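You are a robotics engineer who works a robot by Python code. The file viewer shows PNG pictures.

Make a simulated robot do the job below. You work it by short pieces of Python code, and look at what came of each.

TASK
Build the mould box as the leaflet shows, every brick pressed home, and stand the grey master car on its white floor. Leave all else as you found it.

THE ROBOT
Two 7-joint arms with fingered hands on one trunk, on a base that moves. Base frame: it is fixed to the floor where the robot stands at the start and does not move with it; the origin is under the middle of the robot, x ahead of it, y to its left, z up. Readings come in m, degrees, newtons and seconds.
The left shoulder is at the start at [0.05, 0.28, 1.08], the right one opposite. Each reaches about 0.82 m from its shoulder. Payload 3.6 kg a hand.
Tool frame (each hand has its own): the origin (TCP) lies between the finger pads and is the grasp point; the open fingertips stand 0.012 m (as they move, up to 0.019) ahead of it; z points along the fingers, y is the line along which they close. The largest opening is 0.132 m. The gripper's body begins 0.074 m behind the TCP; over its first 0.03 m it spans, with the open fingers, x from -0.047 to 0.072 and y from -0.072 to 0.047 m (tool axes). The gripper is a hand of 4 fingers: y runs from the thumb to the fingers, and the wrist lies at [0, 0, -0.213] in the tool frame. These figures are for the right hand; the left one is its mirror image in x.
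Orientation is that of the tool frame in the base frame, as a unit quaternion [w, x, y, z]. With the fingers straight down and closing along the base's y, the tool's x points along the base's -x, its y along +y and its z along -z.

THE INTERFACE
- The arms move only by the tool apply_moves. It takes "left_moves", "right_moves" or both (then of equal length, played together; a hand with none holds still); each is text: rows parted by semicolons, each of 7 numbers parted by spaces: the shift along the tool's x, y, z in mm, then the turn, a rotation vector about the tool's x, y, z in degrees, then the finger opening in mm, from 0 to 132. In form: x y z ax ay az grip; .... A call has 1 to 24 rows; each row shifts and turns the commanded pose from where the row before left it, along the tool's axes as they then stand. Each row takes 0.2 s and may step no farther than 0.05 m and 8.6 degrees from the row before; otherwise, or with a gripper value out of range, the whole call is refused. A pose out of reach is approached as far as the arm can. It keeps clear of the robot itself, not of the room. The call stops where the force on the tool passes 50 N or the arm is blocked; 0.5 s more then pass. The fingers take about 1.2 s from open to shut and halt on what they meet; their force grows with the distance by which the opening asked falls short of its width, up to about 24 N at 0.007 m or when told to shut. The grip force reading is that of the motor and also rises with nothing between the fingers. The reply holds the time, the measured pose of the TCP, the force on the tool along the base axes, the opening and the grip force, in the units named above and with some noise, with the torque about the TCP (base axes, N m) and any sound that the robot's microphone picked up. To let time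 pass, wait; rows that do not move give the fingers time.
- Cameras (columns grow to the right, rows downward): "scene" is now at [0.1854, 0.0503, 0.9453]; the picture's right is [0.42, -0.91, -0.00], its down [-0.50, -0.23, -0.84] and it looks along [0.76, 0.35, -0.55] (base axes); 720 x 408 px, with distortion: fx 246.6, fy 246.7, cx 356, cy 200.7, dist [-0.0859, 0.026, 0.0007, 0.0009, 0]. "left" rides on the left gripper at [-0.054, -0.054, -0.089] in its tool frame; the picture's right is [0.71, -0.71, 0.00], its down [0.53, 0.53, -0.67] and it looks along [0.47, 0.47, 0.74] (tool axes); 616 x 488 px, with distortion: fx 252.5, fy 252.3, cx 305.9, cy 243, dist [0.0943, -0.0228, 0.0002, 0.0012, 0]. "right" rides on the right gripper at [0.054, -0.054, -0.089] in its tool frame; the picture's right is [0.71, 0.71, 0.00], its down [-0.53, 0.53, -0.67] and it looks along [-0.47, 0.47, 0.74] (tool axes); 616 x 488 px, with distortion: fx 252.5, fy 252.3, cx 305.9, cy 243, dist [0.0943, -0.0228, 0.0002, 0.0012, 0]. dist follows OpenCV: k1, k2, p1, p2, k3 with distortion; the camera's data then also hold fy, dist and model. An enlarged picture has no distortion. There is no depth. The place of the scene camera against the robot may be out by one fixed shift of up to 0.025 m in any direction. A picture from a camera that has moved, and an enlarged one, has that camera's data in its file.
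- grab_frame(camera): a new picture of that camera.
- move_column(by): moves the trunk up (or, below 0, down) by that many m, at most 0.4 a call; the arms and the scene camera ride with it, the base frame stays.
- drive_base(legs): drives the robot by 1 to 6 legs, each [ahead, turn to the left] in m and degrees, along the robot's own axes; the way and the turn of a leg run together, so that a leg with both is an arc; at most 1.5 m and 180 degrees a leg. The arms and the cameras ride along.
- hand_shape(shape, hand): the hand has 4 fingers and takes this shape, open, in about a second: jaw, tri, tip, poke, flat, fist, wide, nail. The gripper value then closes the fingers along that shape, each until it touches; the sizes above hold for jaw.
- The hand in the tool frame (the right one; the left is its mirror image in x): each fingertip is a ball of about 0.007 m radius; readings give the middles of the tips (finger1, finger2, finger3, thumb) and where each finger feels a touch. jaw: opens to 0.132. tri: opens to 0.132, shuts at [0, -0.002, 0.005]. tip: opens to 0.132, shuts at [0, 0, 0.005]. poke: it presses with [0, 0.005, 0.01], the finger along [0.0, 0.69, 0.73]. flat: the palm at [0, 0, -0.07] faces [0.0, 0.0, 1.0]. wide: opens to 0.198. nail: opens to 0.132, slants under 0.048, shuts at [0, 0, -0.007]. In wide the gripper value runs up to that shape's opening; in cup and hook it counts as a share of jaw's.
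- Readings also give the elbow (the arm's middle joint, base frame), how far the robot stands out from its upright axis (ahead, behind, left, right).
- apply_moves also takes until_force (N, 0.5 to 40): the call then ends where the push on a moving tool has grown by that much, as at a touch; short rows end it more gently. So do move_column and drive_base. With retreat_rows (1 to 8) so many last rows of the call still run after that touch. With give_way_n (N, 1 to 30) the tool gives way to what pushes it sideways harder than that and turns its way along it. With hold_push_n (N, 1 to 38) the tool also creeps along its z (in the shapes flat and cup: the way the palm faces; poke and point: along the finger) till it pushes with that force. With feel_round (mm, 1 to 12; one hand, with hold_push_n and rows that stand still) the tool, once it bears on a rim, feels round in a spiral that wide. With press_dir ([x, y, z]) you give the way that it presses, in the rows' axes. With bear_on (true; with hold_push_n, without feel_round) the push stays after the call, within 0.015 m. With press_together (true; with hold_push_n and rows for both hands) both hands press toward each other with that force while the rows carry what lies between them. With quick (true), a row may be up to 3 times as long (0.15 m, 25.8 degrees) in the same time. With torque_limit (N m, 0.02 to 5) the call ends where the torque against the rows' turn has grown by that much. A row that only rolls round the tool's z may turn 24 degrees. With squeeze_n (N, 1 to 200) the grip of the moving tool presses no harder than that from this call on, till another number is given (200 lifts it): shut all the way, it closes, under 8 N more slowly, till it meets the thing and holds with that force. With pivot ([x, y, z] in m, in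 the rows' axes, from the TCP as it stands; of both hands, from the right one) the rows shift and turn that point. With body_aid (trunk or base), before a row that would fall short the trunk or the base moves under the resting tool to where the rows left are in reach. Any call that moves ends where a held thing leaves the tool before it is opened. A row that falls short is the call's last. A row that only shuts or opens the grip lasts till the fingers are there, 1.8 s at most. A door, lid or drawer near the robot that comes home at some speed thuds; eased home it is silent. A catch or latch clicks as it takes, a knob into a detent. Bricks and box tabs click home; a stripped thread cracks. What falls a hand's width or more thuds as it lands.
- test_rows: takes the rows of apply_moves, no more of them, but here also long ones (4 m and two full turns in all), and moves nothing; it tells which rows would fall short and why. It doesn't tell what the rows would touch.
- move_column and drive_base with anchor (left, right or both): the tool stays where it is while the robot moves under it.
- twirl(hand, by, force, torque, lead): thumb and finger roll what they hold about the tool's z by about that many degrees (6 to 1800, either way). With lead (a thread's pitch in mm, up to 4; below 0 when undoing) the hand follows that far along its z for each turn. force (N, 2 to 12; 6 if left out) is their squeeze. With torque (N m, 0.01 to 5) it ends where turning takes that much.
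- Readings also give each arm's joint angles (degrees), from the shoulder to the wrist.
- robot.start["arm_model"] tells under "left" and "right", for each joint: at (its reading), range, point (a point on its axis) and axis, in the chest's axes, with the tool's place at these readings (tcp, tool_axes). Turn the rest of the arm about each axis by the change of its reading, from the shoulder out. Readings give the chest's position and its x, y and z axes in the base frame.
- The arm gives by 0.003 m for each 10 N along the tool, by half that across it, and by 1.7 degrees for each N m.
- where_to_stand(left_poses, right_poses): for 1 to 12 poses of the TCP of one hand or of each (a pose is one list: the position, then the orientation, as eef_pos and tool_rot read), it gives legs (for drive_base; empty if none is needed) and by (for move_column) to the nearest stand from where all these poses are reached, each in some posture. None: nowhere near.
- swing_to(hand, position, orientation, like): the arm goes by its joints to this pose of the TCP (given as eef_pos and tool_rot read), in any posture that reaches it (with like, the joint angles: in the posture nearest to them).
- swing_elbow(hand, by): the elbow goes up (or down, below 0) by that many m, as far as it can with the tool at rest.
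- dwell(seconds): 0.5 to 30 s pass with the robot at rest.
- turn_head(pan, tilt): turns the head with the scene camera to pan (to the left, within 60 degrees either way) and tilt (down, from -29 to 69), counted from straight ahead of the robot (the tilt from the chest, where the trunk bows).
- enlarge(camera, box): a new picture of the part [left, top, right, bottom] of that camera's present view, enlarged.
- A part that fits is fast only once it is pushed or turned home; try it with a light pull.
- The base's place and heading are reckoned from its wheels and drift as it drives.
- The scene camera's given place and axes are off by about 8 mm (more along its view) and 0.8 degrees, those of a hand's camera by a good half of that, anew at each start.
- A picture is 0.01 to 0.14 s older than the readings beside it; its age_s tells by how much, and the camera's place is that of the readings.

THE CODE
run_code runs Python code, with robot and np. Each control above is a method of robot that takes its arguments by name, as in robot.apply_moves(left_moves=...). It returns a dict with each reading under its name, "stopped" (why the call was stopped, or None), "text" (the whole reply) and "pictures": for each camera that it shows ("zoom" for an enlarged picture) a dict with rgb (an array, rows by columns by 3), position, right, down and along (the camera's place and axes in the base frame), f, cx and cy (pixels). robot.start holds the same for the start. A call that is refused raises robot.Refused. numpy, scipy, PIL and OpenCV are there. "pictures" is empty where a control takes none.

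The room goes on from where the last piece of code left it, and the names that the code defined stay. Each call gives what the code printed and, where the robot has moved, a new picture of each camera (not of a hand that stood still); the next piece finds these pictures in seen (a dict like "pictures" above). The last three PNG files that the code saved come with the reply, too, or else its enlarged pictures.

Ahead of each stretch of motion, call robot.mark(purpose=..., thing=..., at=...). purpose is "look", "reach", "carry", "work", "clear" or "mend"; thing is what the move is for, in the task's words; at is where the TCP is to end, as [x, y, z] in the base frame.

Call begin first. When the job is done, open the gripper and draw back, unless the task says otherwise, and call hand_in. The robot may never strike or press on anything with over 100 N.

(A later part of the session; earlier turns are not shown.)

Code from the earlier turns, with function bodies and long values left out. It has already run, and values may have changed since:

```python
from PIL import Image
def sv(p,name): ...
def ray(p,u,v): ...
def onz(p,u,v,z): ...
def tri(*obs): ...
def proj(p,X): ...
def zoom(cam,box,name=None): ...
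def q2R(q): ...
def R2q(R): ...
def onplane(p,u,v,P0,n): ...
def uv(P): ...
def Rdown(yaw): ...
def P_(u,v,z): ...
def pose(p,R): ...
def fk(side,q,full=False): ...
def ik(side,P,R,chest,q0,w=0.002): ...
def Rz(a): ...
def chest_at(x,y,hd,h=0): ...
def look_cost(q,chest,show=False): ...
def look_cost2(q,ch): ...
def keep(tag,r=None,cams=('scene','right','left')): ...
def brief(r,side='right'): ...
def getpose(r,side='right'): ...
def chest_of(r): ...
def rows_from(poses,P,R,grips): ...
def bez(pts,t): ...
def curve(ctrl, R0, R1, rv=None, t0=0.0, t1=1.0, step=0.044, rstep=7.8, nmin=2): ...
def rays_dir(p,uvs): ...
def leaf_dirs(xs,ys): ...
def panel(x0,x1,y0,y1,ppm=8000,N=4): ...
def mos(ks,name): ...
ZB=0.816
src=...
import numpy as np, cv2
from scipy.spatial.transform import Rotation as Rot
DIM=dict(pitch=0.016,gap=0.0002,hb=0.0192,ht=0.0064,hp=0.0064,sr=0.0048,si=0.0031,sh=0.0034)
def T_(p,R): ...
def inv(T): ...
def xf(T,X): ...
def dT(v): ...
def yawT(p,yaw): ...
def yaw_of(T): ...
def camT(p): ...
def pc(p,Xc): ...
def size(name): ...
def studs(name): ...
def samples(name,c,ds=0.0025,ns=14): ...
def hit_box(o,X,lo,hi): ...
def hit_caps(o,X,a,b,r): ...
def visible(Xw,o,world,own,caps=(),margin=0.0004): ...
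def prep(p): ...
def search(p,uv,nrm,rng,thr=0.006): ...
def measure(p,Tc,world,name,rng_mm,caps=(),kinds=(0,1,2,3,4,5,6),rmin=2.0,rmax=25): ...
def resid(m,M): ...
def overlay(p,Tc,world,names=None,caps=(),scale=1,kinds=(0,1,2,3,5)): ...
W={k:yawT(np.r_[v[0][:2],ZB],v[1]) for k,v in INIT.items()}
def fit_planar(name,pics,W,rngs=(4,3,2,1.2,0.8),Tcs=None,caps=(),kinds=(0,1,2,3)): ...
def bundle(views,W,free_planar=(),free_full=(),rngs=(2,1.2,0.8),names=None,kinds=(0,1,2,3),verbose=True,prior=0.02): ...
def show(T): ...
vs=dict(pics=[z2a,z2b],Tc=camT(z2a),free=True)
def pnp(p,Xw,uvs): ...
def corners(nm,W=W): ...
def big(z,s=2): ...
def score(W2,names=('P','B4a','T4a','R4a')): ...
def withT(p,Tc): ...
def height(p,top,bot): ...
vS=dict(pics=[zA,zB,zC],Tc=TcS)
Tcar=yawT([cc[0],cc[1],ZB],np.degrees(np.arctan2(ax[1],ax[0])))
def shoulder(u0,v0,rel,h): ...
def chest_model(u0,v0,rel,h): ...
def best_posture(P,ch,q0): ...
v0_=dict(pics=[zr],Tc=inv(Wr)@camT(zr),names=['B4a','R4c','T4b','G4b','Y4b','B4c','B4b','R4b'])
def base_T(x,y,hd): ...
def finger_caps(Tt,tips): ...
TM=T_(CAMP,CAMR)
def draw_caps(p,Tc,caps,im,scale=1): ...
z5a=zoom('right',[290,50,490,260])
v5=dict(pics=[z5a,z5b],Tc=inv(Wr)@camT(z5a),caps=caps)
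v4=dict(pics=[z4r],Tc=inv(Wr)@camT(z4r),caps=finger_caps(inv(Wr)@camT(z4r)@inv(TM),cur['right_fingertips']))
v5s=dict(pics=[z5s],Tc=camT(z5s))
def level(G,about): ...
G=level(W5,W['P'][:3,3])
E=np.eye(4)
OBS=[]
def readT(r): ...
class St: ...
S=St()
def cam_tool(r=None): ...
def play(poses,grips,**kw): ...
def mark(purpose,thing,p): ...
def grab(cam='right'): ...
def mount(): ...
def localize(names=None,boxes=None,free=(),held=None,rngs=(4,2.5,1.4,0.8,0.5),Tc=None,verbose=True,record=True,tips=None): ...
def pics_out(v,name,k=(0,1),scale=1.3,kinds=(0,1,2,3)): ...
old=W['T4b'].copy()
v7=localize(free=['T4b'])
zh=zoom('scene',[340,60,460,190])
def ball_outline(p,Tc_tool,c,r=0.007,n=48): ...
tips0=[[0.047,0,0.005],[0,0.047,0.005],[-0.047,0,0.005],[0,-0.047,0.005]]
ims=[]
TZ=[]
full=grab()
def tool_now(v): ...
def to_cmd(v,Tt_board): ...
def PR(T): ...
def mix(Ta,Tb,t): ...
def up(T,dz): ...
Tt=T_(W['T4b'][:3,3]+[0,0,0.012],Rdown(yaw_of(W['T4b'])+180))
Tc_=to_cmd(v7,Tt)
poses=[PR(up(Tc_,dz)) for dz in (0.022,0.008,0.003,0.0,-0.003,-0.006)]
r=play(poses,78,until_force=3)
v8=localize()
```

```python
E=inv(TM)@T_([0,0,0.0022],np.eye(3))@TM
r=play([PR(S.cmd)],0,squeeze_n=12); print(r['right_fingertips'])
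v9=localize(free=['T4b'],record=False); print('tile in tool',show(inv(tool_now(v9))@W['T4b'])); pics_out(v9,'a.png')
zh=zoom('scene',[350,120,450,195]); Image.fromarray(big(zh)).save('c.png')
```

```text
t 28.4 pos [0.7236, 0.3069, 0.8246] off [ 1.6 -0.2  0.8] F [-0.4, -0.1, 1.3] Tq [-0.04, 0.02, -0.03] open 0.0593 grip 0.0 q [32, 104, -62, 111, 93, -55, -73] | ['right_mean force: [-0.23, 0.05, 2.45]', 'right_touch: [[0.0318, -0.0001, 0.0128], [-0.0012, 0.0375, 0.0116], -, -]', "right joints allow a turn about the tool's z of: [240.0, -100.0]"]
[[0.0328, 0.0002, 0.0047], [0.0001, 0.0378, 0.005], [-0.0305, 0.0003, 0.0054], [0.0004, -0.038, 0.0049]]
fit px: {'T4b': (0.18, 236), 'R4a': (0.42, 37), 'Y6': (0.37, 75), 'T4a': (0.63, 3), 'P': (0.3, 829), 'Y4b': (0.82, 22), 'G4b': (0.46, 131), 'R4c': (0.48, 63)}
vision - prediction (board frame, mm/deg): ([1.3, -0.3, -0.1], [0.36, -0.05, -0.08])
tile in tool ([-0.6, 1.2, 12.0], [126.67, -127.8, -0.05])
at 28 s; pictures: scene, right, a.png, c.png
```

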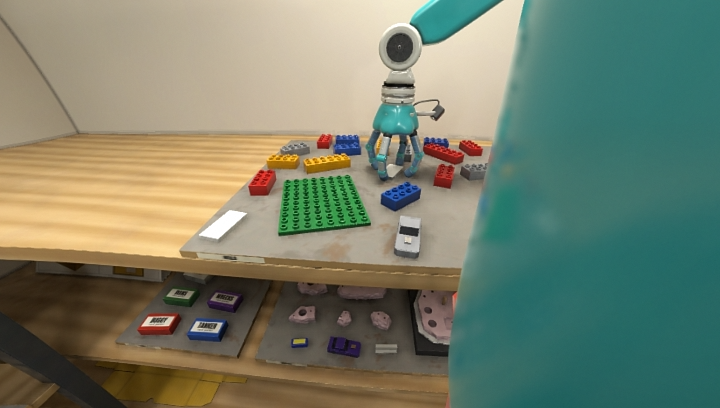

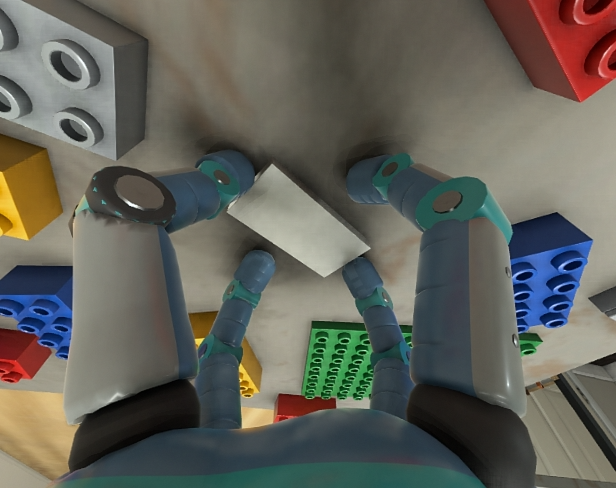

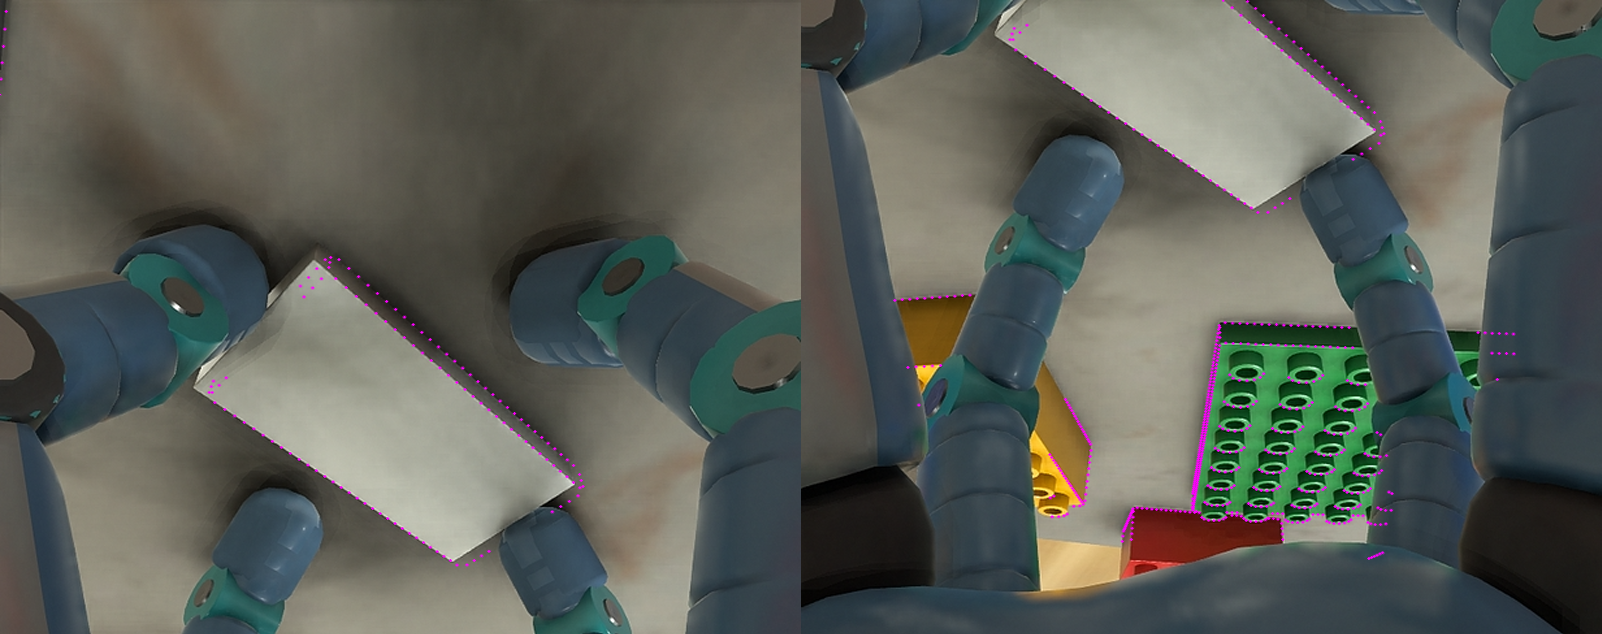

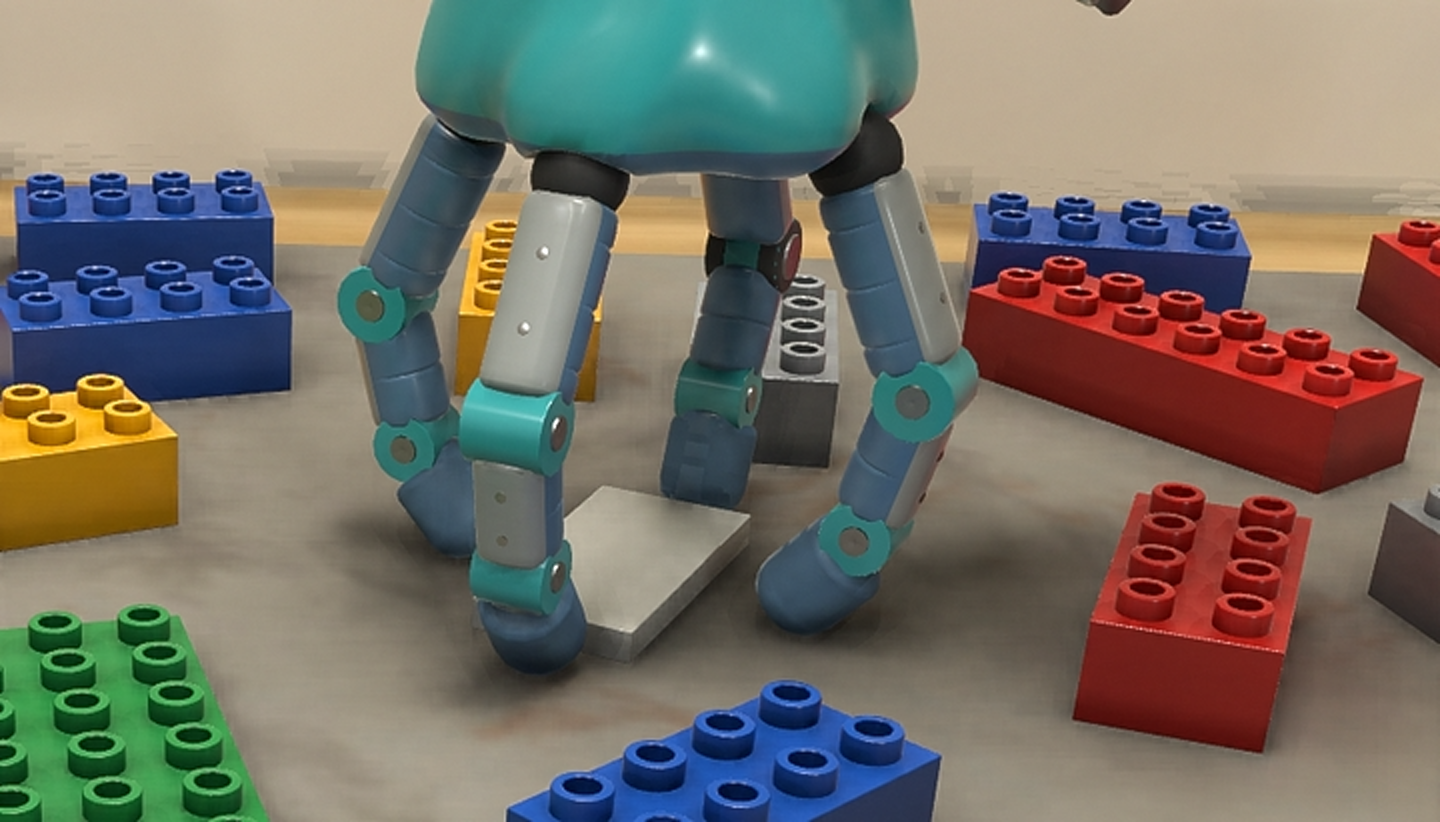

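```python
r=robot.dwell(seconds=0.5); S.r=r
print('\n'.join(l for l in r['text'].split('\n') if l.startswith(('right','time'))))
```

```text
time: 28.9
right_eef_pos: [0.7235, 0.3069, 0.8245]
right_tool_rot: [-0.001, -0.691, 0.723, 0.0]
right_wrist_force: [0.3, -0.7, 2.5]
right_mean force: [0.13, -0.49, 1.83]
right_wrist_torque: [-0.05, 0.03, -0.01]
right_opening: 0.0553
right_grip_force: 0.2
right_shape: jaw
right_fingertips: [[0.0261, -0.0007, 0.005], [0.0001, 0.0378, 0.005], [-0.0257, -0.0004, 0.0056], [0.0004, -0.038, 0.0049]]
right_touch: [[0.0256, 0.0003, 0.0132], [-0.001, 0.0374, 0.012], -, -]
right_joint angles: [31.7, 103.8, -61.9, 111.3, 92.8, -55.0, -73.1]
right_elbow: [0.7561, 0.0709, 1.2041]
at 29 s; pictures: scene, right
```

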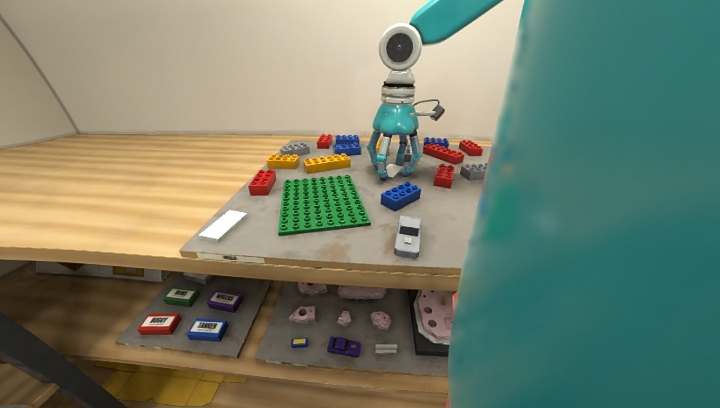

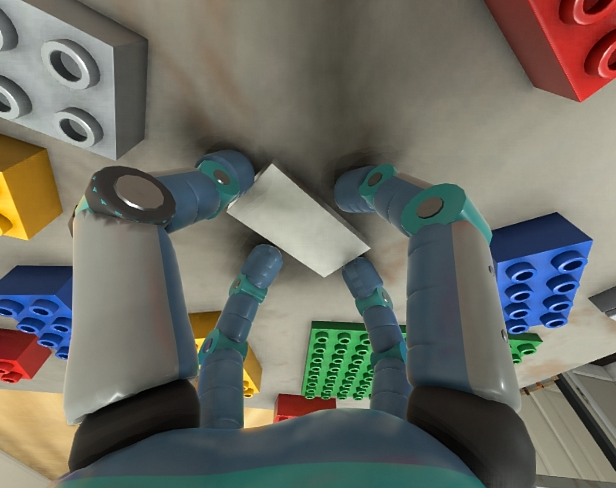

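```python
def hand(r): print('t',r['time'],'open',r['right_opening'],'grip',r['right_grip_force'],'tips',np.round(np.array(r['right_fingertips'])*1e3,1).tolist(),'touch',r.get('right_touch'))
r=robot.dwell(seconds=0.8); S.r=r; hand(r); print(r['right_wrist_force'])
```

```text
t 29.7 open 0.0493 grip 10.2 tips [[18.9, -0.1, 4.6], [0.1, 36.9, 4.6], [-20.1, -0.5, 3.8], [0.1, -34.9, 5.0]] touch [[0.0162, -0.0001, 0.0065], [0.0001, 0.0316, 0.0064], [-0.0158, -0.0002, 0.0066], [-0.0001, -0.0315, 0.0062]]
[-0.7, -1.6, 5.9]
at 30 s; pictures: scene, right
```

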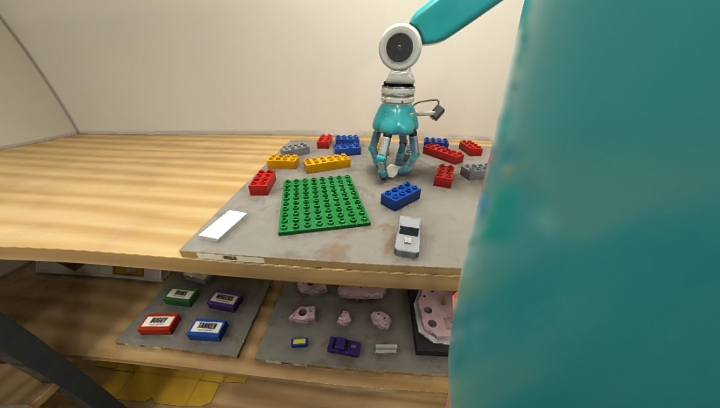

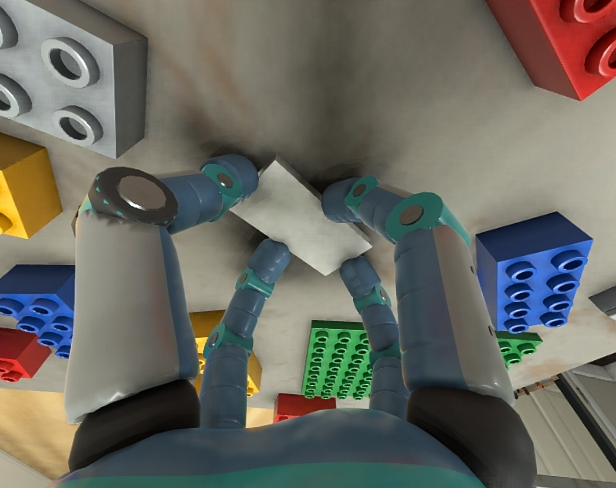

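```python
pm=withT(grab(),mount())
for nm,ax,off,pts in [('thumb',0,1,{72:[(123,185),(131,110)],47:[(113,184),(197,159)],35:[(140,193),(225,181)]}),('f1',1,-1,{72:[(488,192),(477,114)],47:[(486,192),(428,145)],32:[(447,202),(389,170)],26:[(429,207),(375,180)],19:[(410,214),(363,189)]})]:
    for rr,ps in pts.items():
        out=[]
        for (u,v),w_ in zip(ps,(0.0098,0.008)):
            nrm=np.eye(3)[ax]; X=onplane(pm,u,v,nrm*off*w_,nrm); out.append((round(abs(X[1-ax])*1e3,1),round(X[2]*1e3,1)))
        a,b=np.array(out); print(nm,rr,out,'mid',np.linalg.norm(a-b).round(1),'dist',np.linalg.norm(b-[rr,5]).round(1))
```

```text
thumb 72 [(np.float64(61.1), np.float64(-40.4)), (np.float64(71.6), np.float64(-13.4))] mid 29.0 dist 18.4
thumb 47 [(np.float64(62.3), np.float64(-41.6)), (np.float64(53.8), np.float64(-13.2))] mid 29.6 dist 19.4
thumb 35 [(np.float64(58.2), np.float64(-39.9)), (np.float64(44.3), np.float64(-13.7))] mid 29.7 dist 20.9
f1 72 [(np.float64(59.9), np.float64(-41.9)), (np.float64(70.1), np.float64(-13.7))] mid 30.0 dist 18.8
f1 47 [(np.float64(59.7), np.float64(-41.6)), (np.float64(58.1), np.float64(-11.2))] mid 30.4 dist 19.6
f1 32 [(np.float64(53.5), np.float64(-38.2)), (np.float64(46.0), np.float64(-8.9))] mid 30.2 dist 19.7
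f1 26 [(np.float64(50.1), np.float64(-36.5)), (np.float64(40.7), np.float64(-8.5))] mid 29.5 dist 20.0
f1 19 [(np.float64(45.9), np.float64(-35.0)), (np.float64(35.9), np.float64(-8.3))] mid 28.5 dist 21.5
at 30 s; pictures: none, as the robot has not moved
```

```python
FR=np.array([7,19,26,33,47,72,97])*1e-3
FPIP=np.array([(39,-33),(47,-35),(51.5,-36.5),(55.5,-39),(61,-41.6),(60.5,-41.2),(63,-43)])*1e-3
FDIP=np.array([(24,-6),(35,-8.5),(40,-9.5),(45,-11),(56,-12.2),(70.9,-13.5),(84,-23)])*1e-3
def finger_pts(t):
    t=np.array(t,float); r=np.hypot(t[0],t[1]); e=np.r_[t[:2]/max(r,1e-6),0]; ez=np.array([0,0,1.])
    f=lambda A:e*np.interp(r,FR,A[:,0])+ez*np.interp(r,FR,A[:,1])
    return e*0.033+ez*-0.071,f(FPIP),f(FDIP),t
def finger_caps(Tt,tips,pad=0.0):
    caps=[]
    for t in tips:
        b,k1,k2,t=finger_pts(t); t2=t+(k2-t)*0.12
        for a,c,rr in [(b,k1,0.012),(k1,k1,0.014),(k1,k2,0.0105),(k2,k2,0.0115),(k2,t2,0.0097)]: caps.append((xf(Tt,a),xf(Tt,c),rr+pad))
    caps.append((xf(Tt,np.array([0,0,-0.113])),xf(Tt,np.array([0,0,-0.112])),0.046))
    return caps
def localize(free=(),boxes=None,rngs=(4,2.5,1.4,0.8,0.5),verbose=True,record=True,names=None,held_rngs=(1.5,0.8,0.5),held_prior=0.02):
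    full=grab('right'); rep=camT(full); Tc=inv(G)@rep@E
    boxes=boxes or [[160,70,450,300],[160,190,450,420],[0,0,330,260],[290,0,616,260]]
    pics=[zoom('right',b) for b in boxes]
    v=dict(pics=pics,Tc=Tc,rep=rep,full=full,names=[k for k in (names or W) if k!=S.held])
    def upd():
        v['caps']=finger_caps(v['Tc']@inv(mount()),S.r['right_fingertips'])
        if S.held: W[S.held]=v['Tc']@S.Mh
    allnames=v['names']; v['names']=[k for k in allnames if k not in free] or allnames
    for rg_ in rngs[:-2]:
        upd(); bundle([v],W,rngs=(rg_,),verbose=False)
    v['names']=allnames; upd()
    ms,A,idx=bundle([v],W,free_planar=free,rngs=((3,2) if free else ())+rngs[-3:],kinds=(0,1,2,3,4,6),verbose=verbose); upd()
    v['ms']=ms
    if S.held:
        vh=dict(pics=pics[:2],Tc=v['Tc'],caps=v['caps'],free=False,names=[S.held]); old=S.Mh
        bundle([vh],W,free_full=[S.held],rngs=held_rngs,kinds=(0,1,2,3,4,6),verbose=verbose,prior=held_prior)
        S.Mh=inv(v['Tc'])@W[S.held]
        if verbose: print('held moved by',show(inv(old)@S.Mh))
    if record: OBS.append((rep,v['Tc'].copy()))
    if verbose: print('vision-reading',show(T_((v['Tc']@inv(mount()))[:3,3]-(inv(G)@rep@inv(TM))[:3,3],v['Tc'][:3,:3]@(inv(G)@rep@E)[:3,:3].T)),'reading-cmd',show(T_((rep@inv(TM))[:3,3]-S.cmd[:3,3],(rep@inv(TM))[:3,:3]@S.cmd[:3,:3].T)))
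    return v
FLIP=T_([0,0,0],np.diag([1.,-1,-1]))
def in_tool(v,nm):
    M=inv(tool_now(v))@W[nm]; return np.round(M[:3,3]*1e3,2).tolist(),'yaw %.2f'%yaw_of(M),'zaxis deg',np.round(np.degrees(M[:2,2]),2).tolist()
v9=localize(free=['T4b']); print('tile in tool',in_tool(v9,'T4b')); pics_out(v9,'a.png')
Image.fromarray(draw_caps(v9['full'],v9['Tc'],v9['caps'],v9['full']['rgb'].copy())).save('b.png')
```

```text
fit px: {'T4b': (0.25, 178), 'R4a': (0.49, 34), 'Y6': (0.12, 13), 'P': (0.25, 717), 'Y4b': (0.42, 37), 'G4b': (0.47, 131), 'B4a': (0.43, 32), 'R4c': (0.32, 60)}
vision-reading ([-0.2, -1.7, -0.2], [0.13, 0.16, 0.03]) reading-cmd ([1.8, 1.3, 0.6], [0.03, -0.11, -0.09])
tile in tool ([0.79, -1.78, 12.21], 'yaw -89.96', 'zaxis deg', [0.04, 0.05])
at 30 s; pictures: a.png, b.png
```

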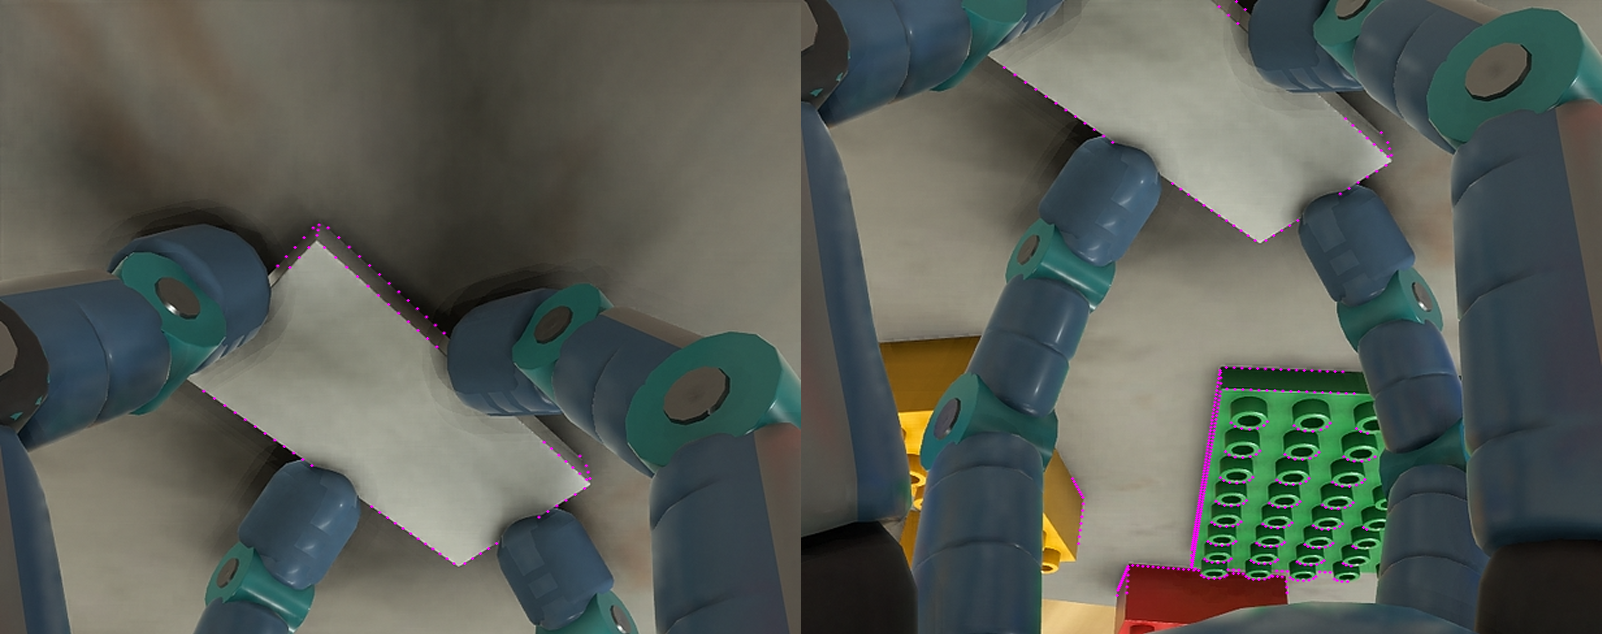

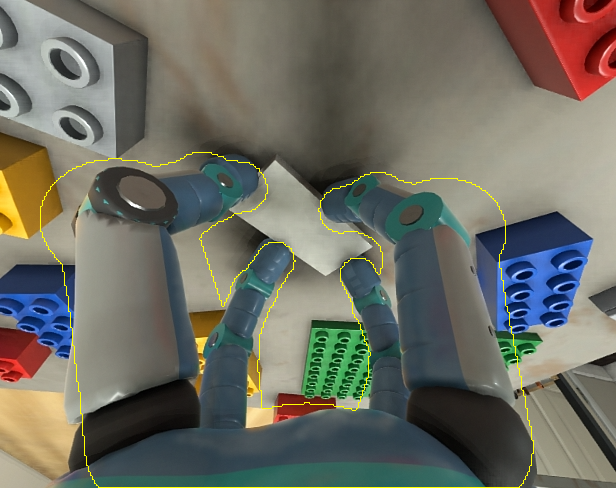

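```python
Wt=dict(W)
for v in (v7,v8):
    Wt['T4b']=old@dT(np.array([0.0002,0,0,0,0,0.0005]))
    vh=dict(pics=v['pics'][:2],Tc=v['Tc'],caps=v['caps'],free=False,names=['T4b'])
    bundle([vh],Wt,free_full=['T4b'],rngs=(1,.6,.4),kinds=(0,)); print('top z',(Wt['T4b'][2,3]+DIM['ht']-ZB)*1e3,show(Wt['T4b']))
z=zoom('right',[250,145,330,208],'a.png'); Image.fromarray(np.hstack([z['rgb'],overlay(z,v9['Tc'],W,names=['T4b'])])).save('a.png')
```

```text
fit px: {'T4b': (0.04, 99)}
top z 6.319049774741292 ([734.6, 313.7, 815.9], [0.13, -0.11, -3.68])
fit px: {'T4b': (0.07, 132)}
top z 6.3465145431215175 ([734.6, 313.7, 815.9], [0.08, -0.16, -3.69])
at 30 s; pictures: a.png
```

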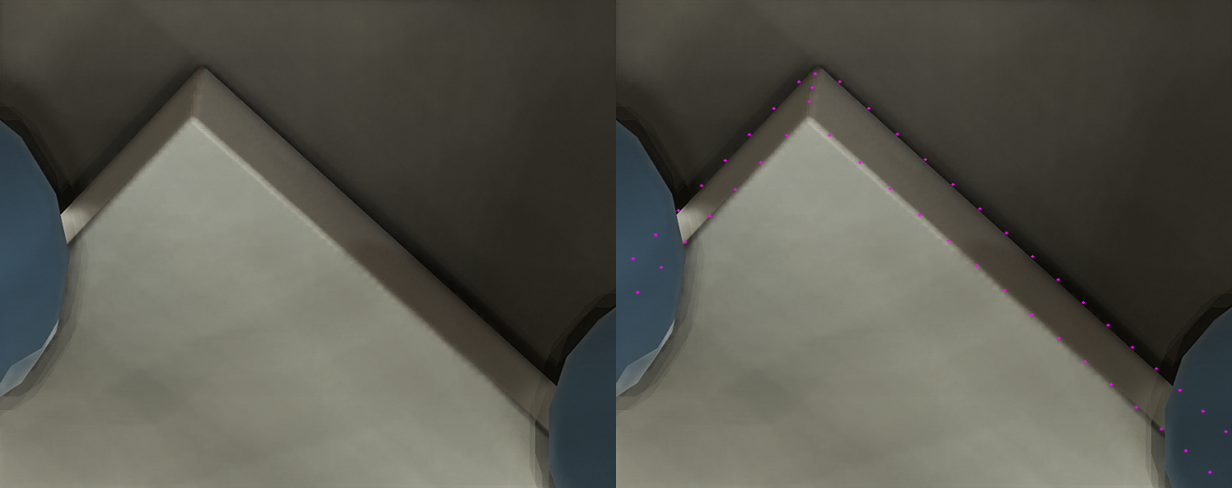

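```python
src=src.replace("line(np.r_[p,0],np.r_[q,0],2)","line(np.r_[p,DIM['zb']],np.r_[q,DIM['zb']],2)").replace("DIM=dict(pitch=0.016,gap=0.0002,hb=0.0192,ht=0.0064,hp=0.0064,sr=0.0048,si=0.0031,sh=0.0034)","DIM=dict(pitch=0.016,gap=0.0005,hb=0.0192,ht=0.0064,hp=0.0064,sr=0.0047,si=0.0028,sh=0.004,zb=0.0003)")
exec(src)
E=inv(TM)@T_([-0.0006,0.0018,0.0022],np.eye(3))@TM
Wkeep=dict(W); W['T4b']=old@dT(np.array([0.0002,0,0,0,0,0.0005]))
for v in (v7,v8): v['caps']=finger_caps(v['Tc']@inv(mount()),[[.046,0,.005],[0,.046,.005],[-.046,0,.005],[0,-.046,.005]]); v.pop('names',None)
for hp in (0.006,0.0064):
    DIM['hp']=hp; Wt=dict(W); vv=[dict(v) for v in (vS,v5,v5s,v7,v8,v0_,v4,vs)]
    ms,_,_=bundle(vv,Wt,free_planar=[k for k in W if k!='P'],rngs=(1.0,.7),kinds=(0,1,2,3,4,6),verbose=False)
    rr=np.concatenate([m['r'] for _,m in ms]); KK=np.concatenate([m['K'] for _,m in ms]); print(hp,np.mean(np.minimum(abs(rr),1.5)),{int(k):round(float(np.mean(np.minimum(abs(rr[KK==k]),1.5))),3) for k in np.unique(KK)})
W.update(Wt)
for v,u in zip((vS,v5,v5s,v7,v8,v0_,v4,vs),vv): v['Tc']=u['Tc']
W['T4b']=Wkeep['T4b']
v9=localize(free=['T4b']); print('tile in tool',in_tool(v9,'T4b'))
```

```text
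0.006 0.470805820591257 {0: 0.219, 1: 0.301, 2: 0.339, 3: 0.868, 4: 0.488, 6: 0.348}
0.0064 0.4396810187379901 {0: 0.208, 1: 0.298, 2: 0.3, 3: 0.849, 4: 0.448, 6: 0.293}
fit px: {'T4b': (0.12, 175), 'R4a': (0.3, 29), 'Y6': (0.17, 18), 'P': (0.18, 696), 'Y4b': (0.13, 34), 'G4b': (0.28, 126), 'B4a': (0.09, 32), 'R4c': (0.46, 60)}
vision-reading ([1.6, -2.2, -0.1], [0.24, 0.21, 0.06]) reading-cmd ([1.8, 1.3, 0.6], [0.03, -0.11, -0.09])
tile in tool ([0.17, 0.05, 12.29], 'yaw -89.92', 'zaxis deg', [-0.06, 0.1])
at 30 s; pictures: 160_zoom.png, 161_zoom.png, 162_zoom.png
```

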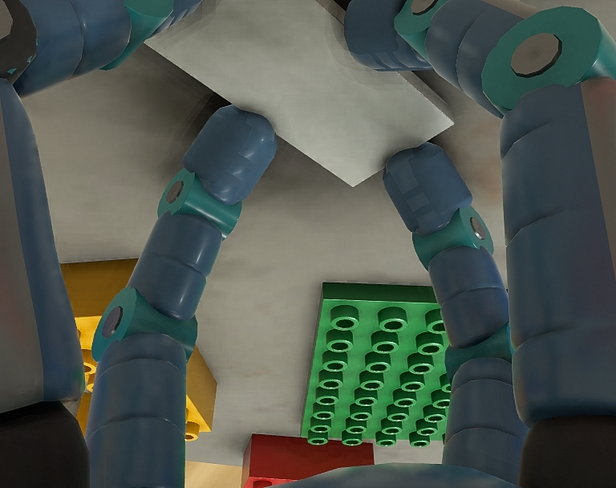

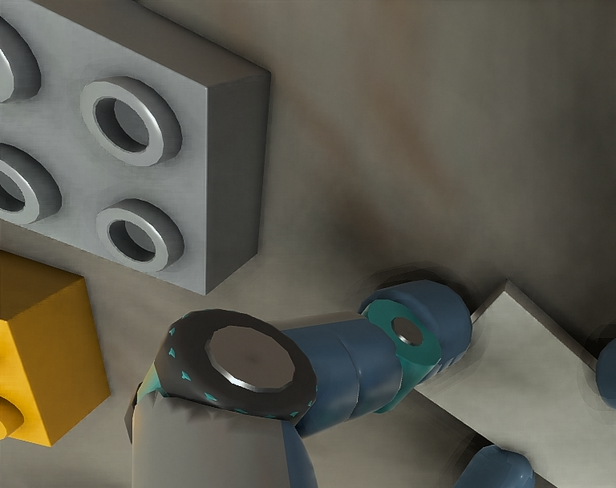

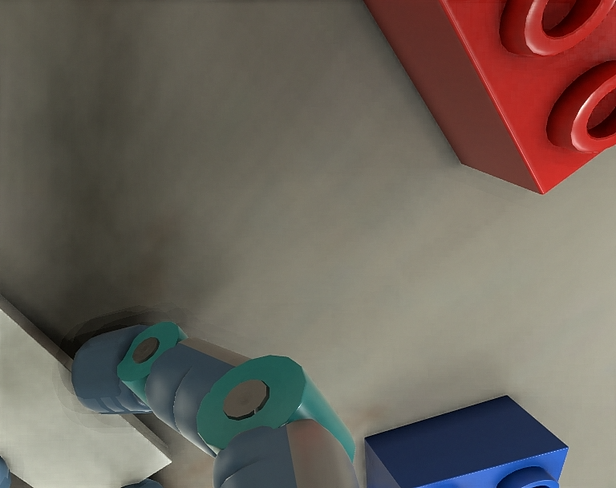

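```python
import re
def curve2(ctrl,R0,R1,rv=None,t0=0.1,t1=0.9,step=0.045,rstep=8.0,a0=0.006,a1=0.004):
    ts=np.linspace(0,1,601); ps=np.array([bez(ctrl,t) for t in ts]); dl=np.linalg.norm(np.diff(ps,axis=0),axis=1); sl=np.r_[0,np.cumsum(dl)]
    if rv is None: rv=Rot.from_matrix(R1@R0.T).as_rotvec()
    s=np.clip((ts-t0)/(t1-t0),0,1); s=0.6*s+0.4*(3*s*s-2*s**3)
    vmax=np.minimum(step,np.minimum(a0+0.9*sl,a1+0.8*(sl[-1]-sl)))[:-1]
    cost=np.maximum(dl/vmax,np.diff(s)*np.degrees(np.linalg.norm(rv))/rstep)+1e-9
    cum=np.r_[0,np.cumsum(cost)]; n=int(np.ceil(cum[-1])); tt=np.interp(np.arange(1,n+1)/n*cum[-1],cum,ts)
    return [(bez(ctrl,t),Rot.from_rotvec(rv*np.interp(t,ts,s)).as_matrix()@R0) for t in tt]
def box_dist(X,nm,T):
    _,_,s=size(nm); L=xf(inv(T),X); lo=np.array([-s[0]/2,-s[1]/2,0]);hi=np.array([s[0]/2,s[1]/2,s[2]])
    d=np.linalg.norm(np.maximum(0,np.maximum(lo-L,L-hi)),axis=1)
    st=studs(nm)
    if len(st):
        rr=np.linalg.norm(L[:,None,:2]-st[None,:,:2],axis=2).min(1); d=np.minimum(d,np.hypot(np.maximum(0,rr-DIM['sr']),np.maximum(0,np.maximum(L[:,2]-s[2]-DIM['sh'],s[2]-L[:,2]))))
    return d
def hand_spheres(tips):
    X=[];R=[];I=[]
    for i,t in enumerate(tips):
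        b,k1,k2,t=finger_pts(t)
        for a,c,r0,r1 in [(b,k1,.0105,.0115),(k1,k2,.0115,.0095),(k2,t,.0095,.007)]:
            for u in np.linspace(0,1,7): X.append(a+(c-a)*u);R.append(r0+(r1-r0)*u);I.append(i)
    return np.array(X),np.array(R),np.array(I)
def tips_for(shape,op):
    r=op/2000+0.007; sp=[0.097,0,-0.011] if shape=='tip' else [r,0,.005]
    return [sp,[0,r,.005],[-sp[0],0,sp[2]],[0,-r,.005]]
def clearance(Tt,tips,skip=(),held=None,Mt=None,detail=False):
    X,R,I=hand_spheres(tips)
    if held:
        _,_,s=size(held); g=np.array([[x,y,0] for x in np.linspace(-s[0]/2,s[0]/2,13) for y in np.linspace(-s[1]/2,s[1]/2,5)])
        X=np.r_[X,xf(Mt,g)];R=np.r_[R,np.zeros(len(g))];I=np.r_[I,np.full(len(g),9)]
    Xw=xf(Tt,X); out=[]
    for nm,T in W.items():
        if nm in skip or nm==held or np.linalg.norm(T[:2,3]-Tt[:2,3])>0.23: continue
        d=box_dist(Xw,nm,T)-R; out.append((round(d.min()*1e3,1),nm,int(I[d.argmin()])))
    L=xf(inv(Tcar),Xw); d=np.linalg.norm(np.maximum(0,np.maximum([-.036,-.016,0]-L,L-[.036,.016,.019])),axis=1)-R
    if 'car' not in skip: out.append((round(d.min()*1e3,1),'car',int(I[d.argmin()])))
    out.sort(); return [(float(a),b,c) for a,b,c in out[:3]] if detail else (float(out[0][0]),out[0][1],out[0][2])
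def play(poses,grips,**kw):
    if np.isscalar(grips): grips=[grips]*len(poses)
    T0=S.cmd.copy(); rows=rows_from(poses,T0[:3,3],T0[:3,:3],grips)
    r=robot.apply_moves(right_moves=rows,**kw); S.r=r; S.grip=grips[-1]; P,R=getpose(r)
    m=re.search(r'stopped in row (\d+)',r['text'])
    if m:
        i=int(m.group(1))-1; Ta=T0 if i==0 else T_(*poses[i-1]); Tb=T_(*poses[i]); d=Tb[:3,3]-Ta[:3,3]; L=np.linalg.norm(d)
        S.cmd=Tb.copy()
        if L>1e-6: S.cmd[:3,3]=Ta[:3,3]+d*((P-Ta[:3,3])@d)/L**2
        S.grip=grips[i]
    else:
        S.cmd=T_(*poses[-1])
        if 'hold_push_n' in kw: S.cmd[2,3]=P[2]
    ex=[l for l in r['text'].split('\n') if not any(l.startswith(a) for a in ('left','right_eef','right_tool','right_wrist','right_opening','right_grip','right_shape','right_fingertips','right_joint','right_elbow','right joints allow','trunk','robot x','stands','chest','head','time'))]
    print('t %.1f'%r['time'],'pos',r['right_eef_pos'],'off',np.round((P-poses[-1][0])*1e3,1),'F',r['right_wrist_force'],'Tq',r['right_wrist_torque'],'open',r['right_opening'],'grip',r['right_grip_force'],'q',np.round(r['right_joint angles']).astype(int).tolist(),'|',ex)
    return r
def slot(X0,X1,Y0,Y1,layer):
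    """pose of a part in the plate's frame (leaflet X toward the robot)"""
    return yawT([-((X0+X1)/2-5)*.016,-((Y0+Y1)/2-4)*.016,DIM['hp']+layer*DIM['hb']],0 if X1-X0>Y1-Y0 else 90)
def target_for(nm,sl,yaw_tool_pref):
    """tool pose (board frame) that puts the held part in the slot; of the two ways round, the one nearer the wanted tool yaw"""
    Mt=mount()@S.Mh; best=None
    for k in (0,180):
        Tt=W['P']@sl@yawT([0,0,0],k)@inv(Mt); e=abs((np.degrees(np.arctan2(Tt[1,1],Tt[0,1]))-yaw_tool_pref+180)%360-180)
        if best is None or e<best[0]: best=(e,Tt)
    return best[1]
def psi(T): return float(np.degrees(np.arctan2(T[1,1],T[0,1])))
def arc(Ta,Tb,ha,hb=None,dyaw=None,**kw):
    """base-frame poses: up from Ta, over, down to Tb; ha, hb are the heights of the control points"""
    hb=ha if hb is None else hb; A,B=Ta[:3,3],Tb[:3,3]; rv=None
    A2=np.r_[A[:2],ha];B2=np.r_[B[:2],hb]
    if dyaw is not None and abs(dyaw)>170: raise Exception('turn too large')
    return curve2([A,A2,A2,B2,B2,B],Ta[:3,:3],Tb[:3,:3],rv=rv,**kw)
def check(path,tips,held=None,skip=(),Gc=None):
    Gi=inv(G if Gc is None else Gc); Mt=mount()@S.Mh if held else None
    if np.ndim(tips)==2: tips=[tips]*len(path)
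    return [clearance(Gi@T_(*p),tp,skip,held,Mt)[:2] for p,tp in zip(path,tips)]
def refit_G(n=6):
    global G
    Ds=[(rep@E@inv(mount()),Tc@inv(mount())) for rep,Tc in OBS[-n:]]
    yaw=np.mean([yaw_of(a@inv(b)) for a,b in Ds]); Rg=Rz(yaw)
    G=T_(np.mean([(rep@inv(TM))[:3,3]-Rg@(Tc@inv(mount()))[:3,3] for rep,Tc in OBS[-n:]],0),Rg)
S.cmd=Tc_.copy(); S.cmd[2,3]=0.8242
OBS=[(v['rep'],v['Tc']) for v in (v7,v8,v9)]; refit_G(); print(show(G))
S.held='T4b'; S.Mh=inv(v9['Tc'])@W['T4b']
SL=slot(2,4,2,6,0); Tt=target_for('T4b',SL,128); Th=G@up(Tt,0.012)
path=arc(S.cmd,Th,0.872,0.875)+[PR(Th)]
print(len(path),check(path,S.r['right_fingertips'],'T4b'))
print(robot.test_rows(right_moves=rows_from(path,*PR(S.cmd),[0]*len(path)))['text'])
```

```text
([-8.8, -18.1, -3.7], [0.0, 0.0, 1.08])
11 [(18.5, 'G4b'), (32.6, 'G4b'), (45.7, 'P'), (35.1, 'P'), (36.0, 'P'), (36.0, 'P'), (33.3, 'P'), (25.0, 'P'), (13.7, 'P'), (8.0, 'P'), (8.0, 'P')]
every row is in reach
right fingertips at the last pose, as now bent (base frame): [[0.567, 0.379, 0.838], [0.559, 0.419, 0.838], [0.597, 0.403, 0.839], [0.603, 0.363, 0.838]]
at 30 s; pictures: scene
```

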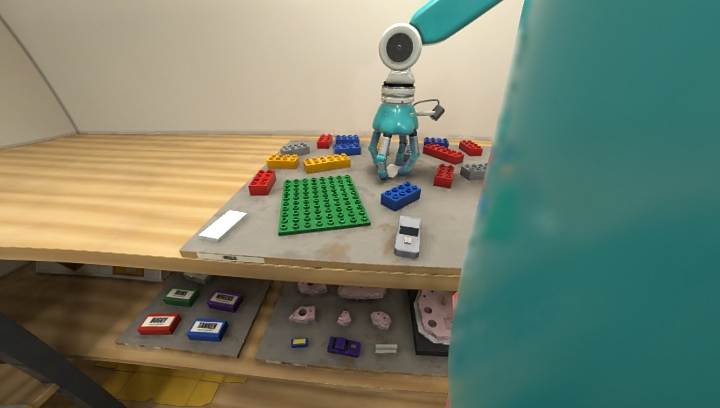

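```python
def rel_slot(nm,sl):
    D=inv(W['P']@sl)@W[nm]
    if abs(yaw_of(D))>90: D=D@yawT([0,0,0],180)
    return D
def say_slot(nm,sl):
    D=rel_slot(nm,sl); print(nm,'vs slot: mm',np.round(D[:3,3]*1e3,2),'yaw %.2f'%yaw_of(D),'tilt',np.round(np.degrees(D[:2,2]),2))
mark('carry','white tile',Th[:3,3]-[0,0,.008])
r=play(path,0); hand(r)
v=localize(names=['P']); say_slot('T4b',SL); print(in_tool(v,'T4b')); pics_out(v,'a.png')
```

```text
t 32.2 pos [0.5818, 0.3902, 0.8426] off [-0.6 -0.3 -0.3] F [-1.0, 0.0, -0.2] Tq [-0.03, -0.01, -0.02] open 0.0448 grip 11.9 q [45, 82, -56, 116, 81, -77, 3] | ['right_touch: [[0.0158, 0.0033, 0.011], [-0.0015, 0.0305, 0.0114], [-0.0172, 0.0002, 0.011], [0.0019, -0.0316, 0.0112]]']
t 32.2 open 0.0448 grip 11.9 tips [[16.8, -0.4, 4.1], [-0.3, 32.4, 4.2], [-17.2, -0.3, 4.3], [0.0, -30.2, 4.4]] touch [[0.0158, 0.0033, 0.011], [-0.0015, 0.0305, 0.0114], [-0.0172, 0.0002, 0.011], [0.0019, -0.0316, 0.0112]]
fit px: {'P': (1.08, 1506)}
fit px: {'T4b': (0.3, 70)}
held moved by ([2.4, -2.0, 2.5], [2.02, -2.67, -1.31])
vision-reading ([-0.3, 1.1, 2.0], [0.14, -0.47, 0.33]) reading-cmd ([-1.6, -0.3, -0.2], [-0.16, 0.03, -0.09])
T4b vs slot: mm [-0.65  2.96 16.31] yaw -1.13 tilt [2.96 2.33]
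([2.18, -2.34, 9.77], 'yaw -88.57', 'zaxis deg', [1.92, 2.79])
at 32 s; pictures: scene, right, a.png
```

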